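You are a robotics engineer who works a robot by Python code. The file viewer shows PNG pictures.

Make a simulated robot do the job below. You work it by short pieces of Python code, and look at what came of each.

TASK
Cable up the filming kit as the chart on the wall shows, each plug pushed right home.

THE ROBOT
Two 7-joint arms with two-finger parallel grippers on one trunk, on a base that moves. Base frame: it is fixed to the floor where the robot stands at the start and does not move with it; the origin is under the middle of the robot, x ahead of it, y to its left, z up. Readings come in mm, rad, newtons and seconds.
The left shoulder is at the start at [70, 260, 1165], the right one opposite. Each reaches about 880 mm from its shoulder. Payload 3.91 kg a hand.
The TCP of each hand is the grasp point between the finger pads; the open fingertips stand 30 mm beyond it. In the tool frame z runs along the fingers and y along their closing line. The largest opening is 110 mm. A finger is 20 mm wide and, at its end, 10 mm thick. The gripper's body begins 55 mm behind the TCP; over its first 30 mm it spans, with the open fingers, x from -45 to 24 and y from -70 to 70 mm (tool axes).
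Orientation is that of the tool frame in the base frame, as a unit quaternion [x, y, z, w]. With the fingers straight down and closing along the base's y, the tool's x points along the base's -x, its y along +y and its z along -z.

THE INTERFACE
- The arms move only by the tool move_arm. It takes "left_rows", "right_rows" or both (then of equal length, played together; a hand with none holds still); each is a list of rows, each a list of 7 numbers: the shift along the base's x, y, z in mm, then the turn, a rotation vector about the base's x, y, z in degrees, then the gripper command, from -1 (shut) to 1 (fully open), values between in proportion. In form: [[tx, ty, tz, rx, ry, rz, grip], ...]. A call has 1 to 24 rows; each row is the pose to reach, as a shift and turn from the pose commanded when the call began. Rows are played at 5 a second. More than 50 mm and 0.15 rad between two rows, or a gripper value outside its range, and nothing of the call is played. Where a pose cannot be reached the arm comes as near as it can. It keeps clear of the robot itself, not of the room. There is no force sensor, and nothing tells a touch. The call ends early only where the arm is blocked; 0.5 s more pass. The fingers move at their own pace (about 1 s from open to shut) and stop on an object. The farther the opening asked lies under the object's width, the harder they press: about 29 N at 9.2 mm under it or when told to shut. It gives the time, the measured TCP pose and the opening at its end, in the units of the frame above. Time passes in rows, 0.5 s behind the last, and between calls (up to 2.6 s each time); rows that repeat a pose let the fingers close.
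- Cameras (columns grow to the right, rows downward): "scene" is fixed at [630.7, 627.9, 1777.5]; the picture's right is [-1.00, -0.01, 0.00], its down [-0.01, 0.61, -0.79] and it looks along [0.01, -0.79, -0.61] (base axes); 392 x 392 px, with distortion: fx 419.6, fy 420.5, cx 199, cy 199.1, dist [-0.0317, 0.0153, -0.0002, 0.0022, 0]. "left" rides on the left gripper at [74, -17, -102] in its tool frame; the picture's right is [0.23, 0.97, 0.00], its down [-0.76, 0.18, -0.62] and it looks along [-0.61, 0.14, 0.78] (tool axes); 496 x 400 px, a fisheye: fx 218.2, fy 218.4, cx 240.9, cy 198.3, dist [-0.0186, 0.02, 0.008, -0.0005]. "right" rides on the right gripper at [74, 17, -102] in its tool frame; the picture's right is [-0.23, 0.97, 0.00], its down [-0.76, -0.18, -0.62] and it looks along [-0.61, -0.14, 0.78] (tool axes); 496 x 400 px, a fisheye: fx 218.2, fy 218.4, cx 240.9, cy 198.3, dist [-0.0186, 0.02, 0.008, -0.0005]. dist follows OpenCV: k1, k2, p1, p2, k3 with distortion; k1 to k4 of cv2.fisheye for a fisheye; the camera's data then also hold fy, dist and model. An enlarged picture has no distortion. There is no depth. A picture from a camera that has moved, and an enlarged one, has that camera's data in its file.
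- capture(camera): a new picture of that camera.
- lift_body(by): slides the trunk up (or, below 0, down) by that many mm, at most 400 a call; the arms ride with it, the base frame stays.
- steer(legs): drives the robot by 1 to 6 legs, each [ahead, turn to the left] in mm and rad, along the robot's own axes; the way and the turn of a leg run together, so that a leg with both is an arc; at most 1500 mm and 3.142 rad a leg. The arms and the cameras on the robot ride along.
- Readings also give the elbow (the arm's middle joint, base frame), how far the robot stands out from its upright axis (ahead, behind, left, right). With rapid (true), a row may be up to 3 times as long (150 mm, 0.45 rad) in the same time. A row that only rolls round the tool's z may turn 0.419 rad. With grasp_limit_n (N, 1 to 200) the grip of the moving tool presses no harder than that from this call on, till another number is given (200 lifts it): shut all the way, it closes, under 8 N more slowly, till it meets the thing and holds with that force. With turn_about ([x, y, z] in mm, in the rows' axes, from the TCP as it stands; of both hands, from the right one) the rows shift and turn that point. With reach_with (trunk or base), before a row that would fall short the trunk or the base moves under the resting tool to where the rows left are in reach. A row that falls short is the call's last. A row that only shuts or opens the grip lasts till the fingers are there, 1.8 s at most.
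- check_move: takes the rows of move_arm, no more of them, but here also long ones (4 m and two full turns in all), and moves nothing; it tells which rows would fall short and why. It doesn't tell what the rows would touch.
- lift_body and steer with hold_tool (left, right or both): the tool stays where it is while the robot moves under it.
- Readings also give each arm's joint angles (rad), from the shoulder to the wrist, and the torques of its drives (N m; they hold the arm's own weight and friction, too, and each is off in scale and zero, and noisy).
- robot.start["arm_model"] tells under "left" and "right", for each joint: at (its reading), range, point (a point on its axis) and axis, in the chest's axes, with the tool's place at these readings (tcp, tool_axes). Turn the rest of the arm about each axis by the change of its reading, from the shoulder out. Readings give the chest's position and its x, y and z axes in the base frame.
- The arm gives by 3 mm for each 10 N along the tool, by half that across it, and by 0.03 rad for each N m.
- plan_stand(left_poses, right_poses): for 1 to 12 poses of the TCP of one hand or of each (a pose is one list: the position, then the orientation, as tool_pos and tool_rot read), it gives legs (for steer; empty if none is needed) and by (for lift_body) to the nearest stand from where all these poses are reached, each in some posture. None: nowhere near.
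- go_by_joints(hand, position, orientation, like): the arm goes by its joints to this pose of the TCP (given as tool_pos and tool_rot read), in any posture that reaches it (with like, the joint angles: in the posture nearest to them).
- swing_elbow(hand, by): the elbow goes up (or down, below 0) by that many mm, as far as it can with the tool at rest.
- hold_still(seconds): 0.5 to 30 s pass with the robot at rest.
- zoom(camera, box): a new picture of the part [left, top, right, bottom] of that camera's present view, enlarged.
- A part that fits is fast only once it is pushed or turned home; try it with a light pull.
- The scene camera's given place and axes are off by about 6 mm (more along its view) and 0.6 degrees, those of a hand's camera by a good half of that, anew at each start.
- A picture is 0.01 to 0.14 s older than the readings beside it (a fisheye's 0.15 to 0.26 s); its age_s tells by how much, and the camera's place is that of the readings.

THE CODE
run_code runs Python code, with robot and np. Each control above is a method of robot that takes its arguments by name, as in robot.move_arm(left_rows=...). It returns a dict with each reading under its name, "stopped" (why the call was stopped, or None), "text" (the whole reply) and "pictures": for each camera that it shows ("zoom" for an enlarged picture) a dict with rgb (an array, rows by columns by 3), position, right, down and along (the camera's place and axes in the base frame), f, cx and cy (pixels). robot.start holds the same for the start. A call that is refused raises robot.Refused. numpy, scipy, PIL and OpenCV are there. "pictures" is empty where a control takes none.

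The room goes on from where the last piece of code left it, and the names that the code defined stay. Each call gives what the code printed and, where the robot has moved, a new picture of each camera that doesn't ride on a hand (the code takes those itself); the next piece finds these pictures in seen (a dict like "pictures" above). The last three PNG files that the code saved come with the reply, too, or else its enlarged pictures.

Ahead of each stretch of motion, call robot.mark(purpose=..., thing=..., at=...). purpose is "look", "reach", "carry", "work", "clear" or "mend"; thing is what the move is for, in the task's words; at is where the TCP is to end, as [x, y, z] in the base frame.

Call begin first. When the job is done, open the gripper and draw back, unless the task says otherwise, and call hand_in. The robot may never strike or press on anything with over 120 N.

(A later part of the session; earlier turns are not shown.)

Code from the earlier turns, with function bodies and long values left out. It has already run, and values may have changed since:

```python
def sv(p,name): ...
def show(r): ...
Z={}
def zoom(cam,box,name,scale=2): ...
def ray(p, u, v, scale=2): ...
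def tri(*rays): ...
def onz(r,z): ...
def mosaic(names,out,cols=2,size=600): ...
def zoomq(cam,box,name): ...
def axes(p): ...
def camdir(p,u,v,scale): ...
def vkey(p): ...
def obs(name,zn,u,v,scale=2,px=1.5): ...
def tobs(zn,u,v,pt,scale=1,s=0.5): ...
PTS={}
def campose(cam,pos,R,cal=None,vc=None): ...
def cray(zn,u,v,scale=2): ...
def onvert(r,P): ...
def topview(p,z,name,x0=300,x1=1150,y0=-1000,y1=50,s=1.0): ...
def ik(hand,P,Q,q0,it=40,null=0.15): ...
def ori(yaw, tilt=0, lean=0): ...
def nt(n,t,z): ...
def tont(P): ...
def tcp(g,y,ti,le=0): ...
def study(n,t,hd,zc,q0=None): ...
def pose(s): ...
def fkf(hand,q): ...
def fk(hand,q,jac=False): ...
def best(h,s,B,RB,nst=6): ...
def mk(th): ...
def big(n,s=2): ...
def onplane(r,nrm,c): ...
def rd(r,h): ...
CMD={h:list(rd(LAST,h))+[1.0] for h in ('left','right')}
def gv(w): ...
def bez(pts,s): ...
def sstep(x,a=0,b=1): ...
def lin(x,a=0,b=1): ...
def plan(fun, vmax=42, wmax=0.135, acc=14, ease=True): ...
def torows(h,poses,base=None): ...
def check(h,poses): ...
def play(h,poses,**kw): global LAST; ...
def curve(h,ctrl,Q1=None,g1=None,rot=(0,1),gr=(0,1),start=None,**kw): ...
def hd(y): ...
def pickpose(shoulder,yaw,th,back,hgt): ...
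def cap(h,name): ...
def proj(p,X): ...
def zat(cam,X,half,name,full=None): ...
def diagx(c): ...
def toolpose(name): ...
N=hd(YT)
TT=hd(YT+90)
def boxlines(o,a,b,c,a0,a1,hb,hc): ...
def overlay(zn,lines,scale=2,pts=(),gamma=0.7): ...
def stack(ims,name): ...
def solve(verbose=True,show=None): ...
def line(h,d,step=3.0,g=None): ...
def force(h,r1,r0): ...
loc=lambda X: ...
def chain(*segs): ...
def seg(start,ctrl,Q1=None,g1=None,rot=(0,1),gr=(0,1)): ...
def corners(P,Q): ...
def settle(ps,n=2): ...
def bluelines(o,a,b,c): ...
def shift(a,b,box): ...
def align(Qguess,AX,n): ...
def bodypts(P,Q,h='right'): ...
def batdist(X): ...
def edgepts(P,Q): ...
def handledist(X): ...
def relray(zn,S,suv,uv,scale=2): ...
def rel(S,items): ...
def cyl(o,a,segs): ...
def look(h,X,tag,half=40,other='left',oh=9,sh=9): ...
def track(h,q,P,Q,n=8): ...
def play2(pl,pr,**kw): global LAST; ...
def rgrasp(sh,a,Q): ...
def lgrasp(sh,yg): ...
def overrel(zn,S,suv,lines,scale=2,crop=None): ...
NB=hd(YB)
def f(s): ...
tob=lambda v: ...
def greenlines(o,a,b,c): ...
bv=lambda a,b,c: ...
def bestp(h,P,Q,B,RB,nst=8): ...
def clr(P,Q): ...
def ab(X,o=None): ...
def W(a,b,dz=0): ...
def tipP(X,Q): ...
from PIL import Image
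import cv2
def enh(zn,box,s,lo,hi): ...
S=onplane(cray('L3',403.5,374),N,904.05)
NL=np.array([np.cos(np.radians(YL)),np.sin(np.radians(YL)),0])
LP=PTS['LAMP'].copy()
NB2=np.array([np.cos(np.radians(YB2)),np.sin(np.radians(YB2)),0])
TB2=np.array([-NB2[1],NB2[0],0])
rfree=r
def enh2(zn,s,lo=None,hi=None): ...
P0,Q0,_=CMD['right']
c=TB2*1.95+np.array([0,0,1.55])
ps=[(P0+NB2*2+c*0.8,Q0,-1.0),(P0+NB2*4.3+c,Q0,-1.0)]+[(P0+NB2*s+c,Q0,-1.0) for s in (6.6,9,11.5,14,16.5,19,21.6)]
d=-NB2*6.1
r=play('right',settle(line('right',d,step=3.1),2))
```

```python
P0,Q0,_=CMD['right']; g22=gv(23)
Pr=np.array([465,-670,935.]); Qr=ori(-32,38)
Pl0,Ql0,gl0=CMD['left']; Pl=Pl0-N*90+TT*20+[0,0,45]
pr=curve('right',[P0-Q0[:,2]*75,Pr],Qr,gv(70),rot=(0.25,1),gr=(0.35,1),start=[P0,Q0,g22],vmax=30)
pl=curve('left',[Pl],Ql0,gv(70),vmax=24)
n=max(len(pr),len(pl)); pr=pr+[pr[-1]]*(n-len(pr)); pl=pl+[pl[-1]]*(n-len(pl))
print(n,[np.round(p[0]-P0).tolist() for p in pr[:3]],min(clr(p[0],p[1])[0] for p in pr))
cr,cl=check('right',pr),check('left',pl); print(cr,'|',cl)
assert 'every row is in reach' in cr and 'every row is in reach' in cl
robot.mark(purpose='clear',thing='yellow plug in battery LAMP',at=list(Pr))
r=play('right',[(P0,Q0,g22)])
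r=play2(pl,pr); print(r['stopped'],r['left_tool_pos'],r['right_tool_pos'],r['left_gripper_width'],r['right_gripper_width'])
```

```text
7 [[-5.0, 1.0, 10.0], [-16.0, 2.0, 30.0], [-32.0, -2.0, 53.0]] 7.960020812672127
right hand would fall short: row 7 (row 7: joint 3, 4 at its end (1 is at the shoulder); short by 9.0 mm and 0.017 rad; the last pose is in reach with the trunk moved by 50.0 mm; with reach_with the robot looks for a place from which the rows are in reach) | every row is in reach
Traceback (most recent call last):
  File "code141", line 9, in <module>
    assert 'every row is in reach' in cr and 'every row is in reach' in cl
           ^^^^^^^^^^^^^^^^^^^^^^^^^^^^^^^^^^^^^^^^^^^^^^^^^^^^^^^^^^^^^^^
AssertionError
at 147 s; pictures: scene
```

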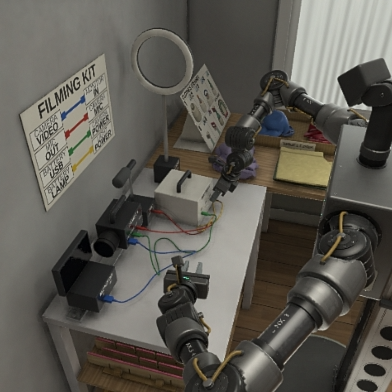

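```python
Pr=np.array([505,-725,930.]); Qr=ori(-25,25)
pr=curve('right',[P0-Q0[:,2]*85,Pr],Qr,gv(70),rot=(0.25,1),gr=(0.35,1),start=[P0,Q0,g22],vmax=30)
pl=curve('left',[Pl],Ql0,gv(70),vmax=22)
n=max(len(pr),len(pl)); pr=pr+[pr[-1]]*(n-len(pr)); pl=pl+[pl[-1]]*(n-len(pl))
print(n,[np.round(p[0]-P0).tolist() for p in pr],min(clr(p[0],p[1])[0] for p in pr))
cr,cl=check('right',pr),check('left',pl); print(cr,'|',cl)
assert 'every row is in reach' in cr and 'every row is in reach' in cl
robot.mark(purpose='clear',thing='yellow plug in battery LAMP',at=list(Pr))
r=play('right',[(P0,Q0,g22)])
r=play2(pl,pr); print(r['stopped'],r['left_tool_pos'],r['right_tool_pos'],r['left_gripper_width'],r['right_gripper_width'])
```

```text
8 [[-4.0, 1.0, 10.0], [-13.0, 0.0, 29.0], [-23.0, -8.0, 51.0], [-32.0, -24.0, 69.0], [-39.0, -46.0, 83.0], [-44.0, -69.0, 91.0], [-46.0, -84.0, 95.0], [-47.0, -92.0, 96.0]] 7.3497381912187105
every row is in reach | every row is in reach
right rows 1 at [ 552.3 -632.4  833.9] err [0.22 0.24 0.35] rot err deg [-0.17 -0.15 -0.12] w 22.6 q [ 1.71  0.71 -2.14  2.09 -0.98 -0.56 -0.29] tq [21.31 -0.03  6.25  1.34  0.4  -0.55  0.04]
left rows 8 at [ 557.1 -114.8  978.7] err [ 0.33  0.27 -0.57] rot [ 0.13 -0.04 -0.11] w 69.7 q [ 1.22  1.43 -1.65  2.46 -0.21  0.25 -2.06]
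right rows 8 at [ 505.3 -725.8  928.8] err [ 0.3 -0.8 -1.2] rot [0.07 0.04 0.18] w 70.4 q [ 2.    1.02 -2.14  2.16 -1.11 -0.32 -0.42]
None [557.1, -114.8, 978.7] [505.3, -725.8, 928.8] 69.7 70.4
at 151 s; pictures: scene
```

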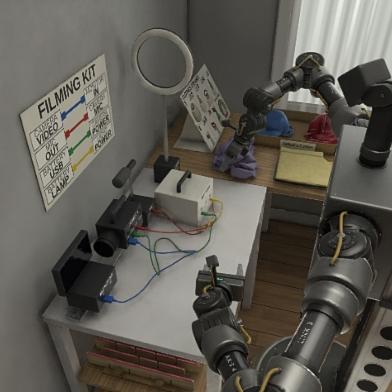

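```python
zat('right',S-NL*10,24,'f4'); big('f4')
zat('scene',(PTS['USB']+LP)/2-NB*12,14,'f5'); big('f5')
zoomq('scene',[10,50,240,325],'f6'); big('f6')
```

```text
at 151 s; pictures: f4.png, f5.png, f6.png
```

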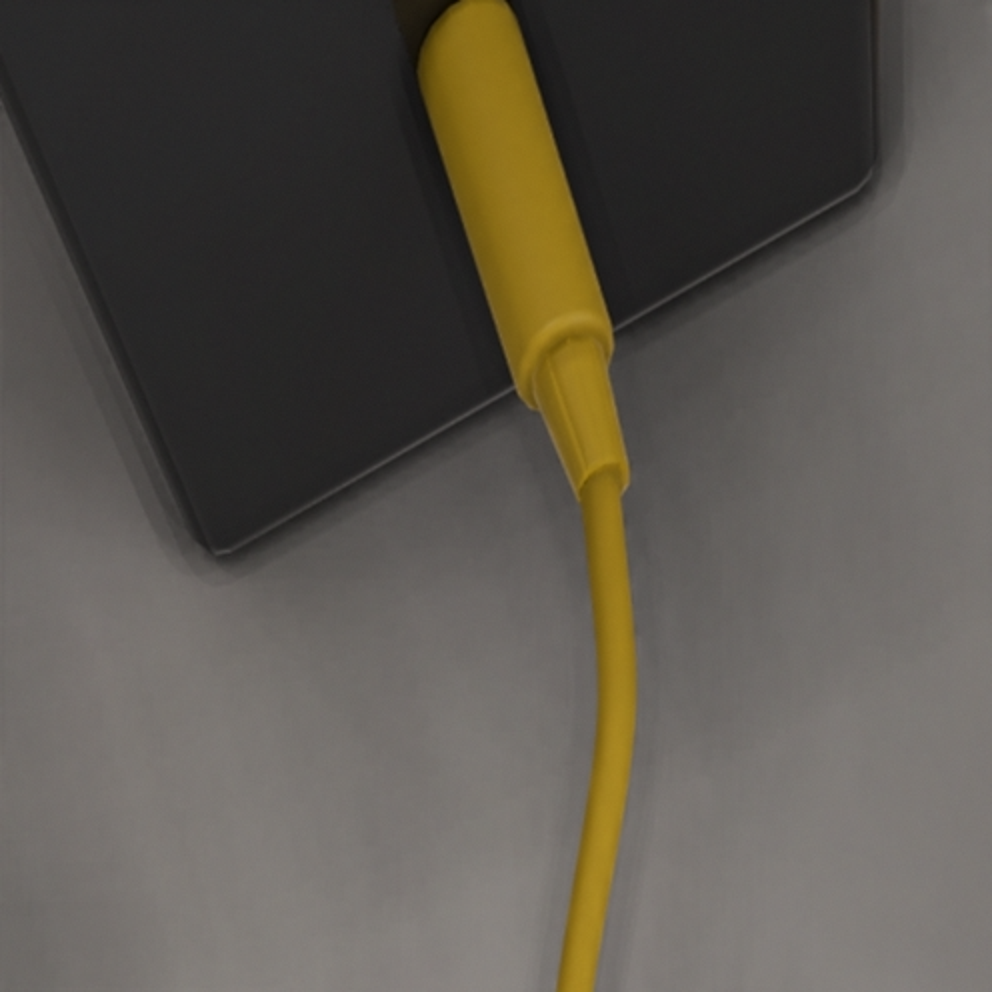

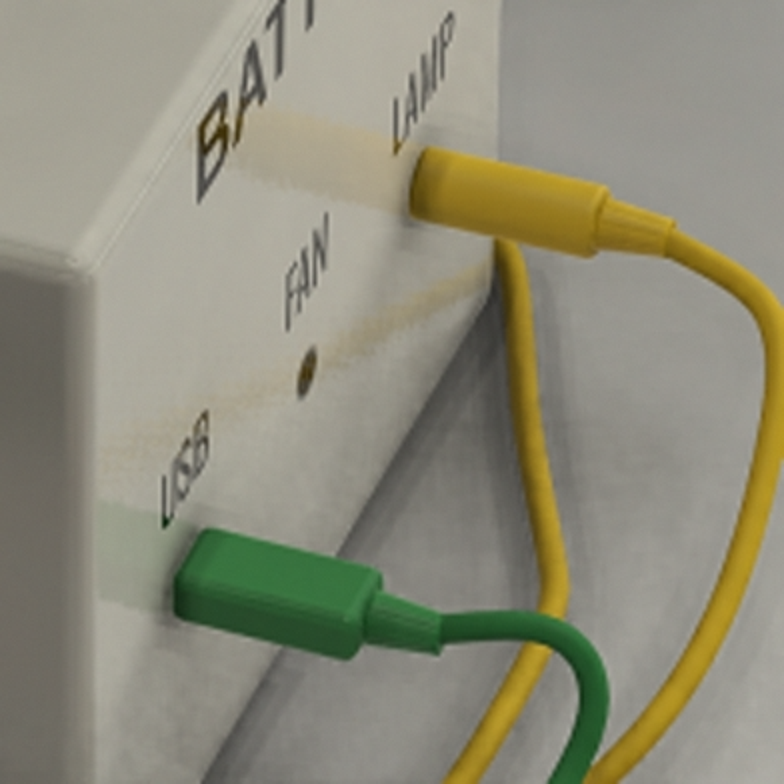

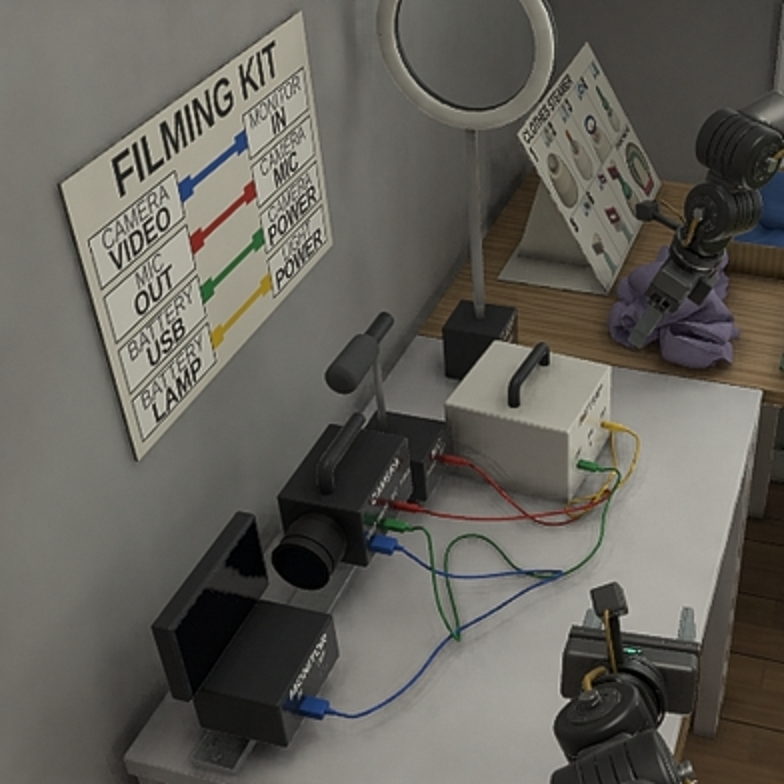

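```python
cap('right','f7'); big('f7')
print(proj(Z['f7'],S))
u,v=proj(Z['f7'],S)
zoomq('right',[int(u)-45,0,int(u)+45,40],'f8')
im=Z['f8']['rgb'].astype(float); Image.fromarray(cv2.resize((np.clip(im/160,0,1)**0.7*255).astype(np.uint8),None,fx=2,fy=2,interpolation=cv2.INTER_CUBIC)).save('a.png')
```

```text
[224.02   0.66]
at 151 s; pictures: f7.png, a.png
```

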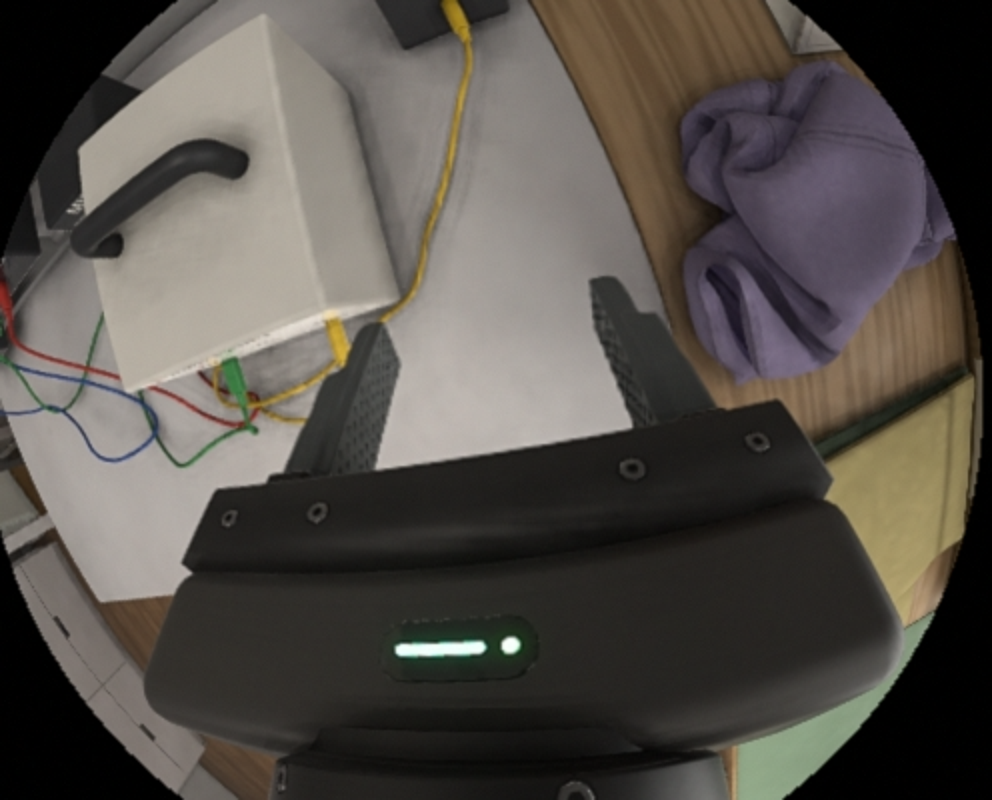

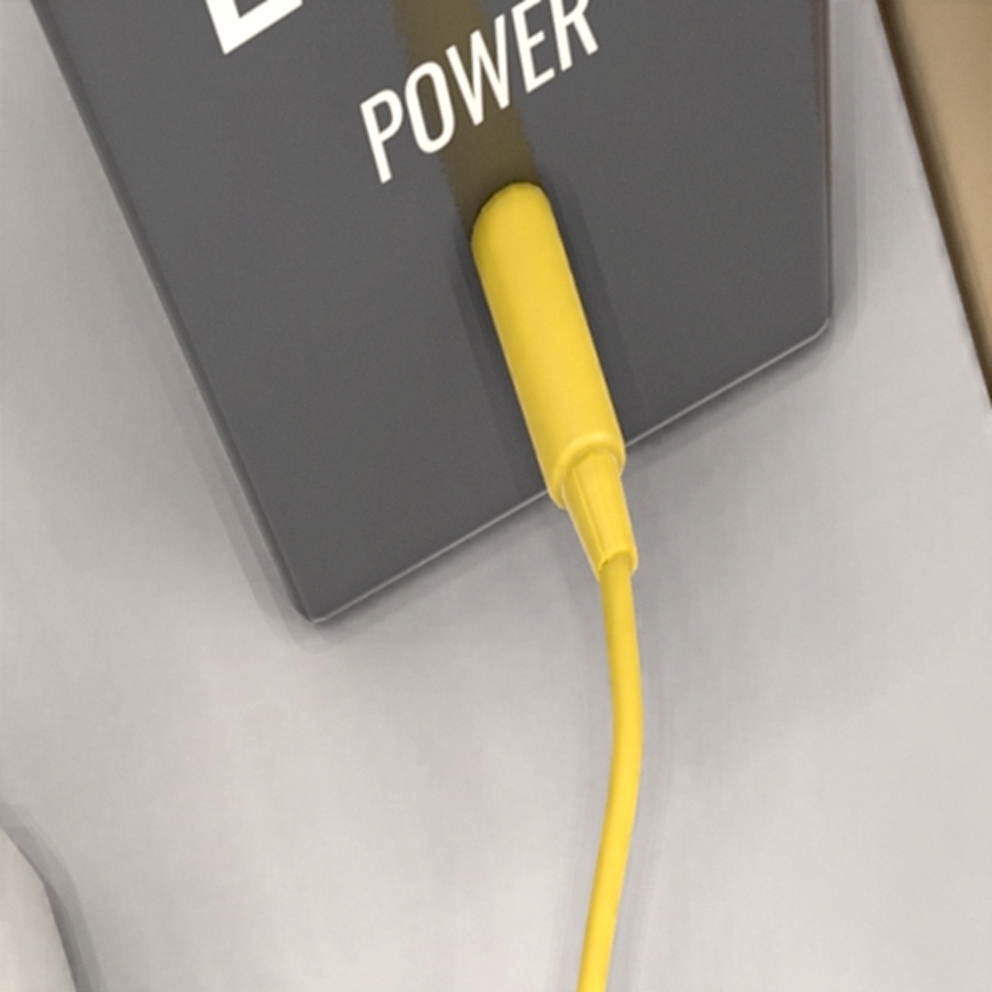

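```python
def fp(zn,uv,n0=904.0): return tont(onplane(cray(zn,*uv),N,n0))
ref=fp('L3',(403.5,374))-(fp('L3',(105,265))+fp('L3',(587,231)))/2
m=(fp('f8',(360,102))+fp('f8',(598,48)))/2
print('socket rel. lettering',ref)
for uv in ((472,238),(490,200),(515,184),(541,187)):
    p=fp('f8',uv)-m-ref; print(uv,p,np.hypot(p[1],p[2]))
```

```text
socket rel. lettering [  0.     0.21 -17.69]
(472, 238) [-0.    4.76  1.78] 5.0839034095613025
(490, 200) [0.   1.66 4.68] 4.965679179631135
(515, 184) [ 0.   -1.65  4.75] 5.026733539963163
(541, 187) [ 0.   -4.65  2.73] 5.3899587933819975
at 151 s; pictures: none, as the robot has not moved
```

Request:
hand_in()

```text
Handed in.
```

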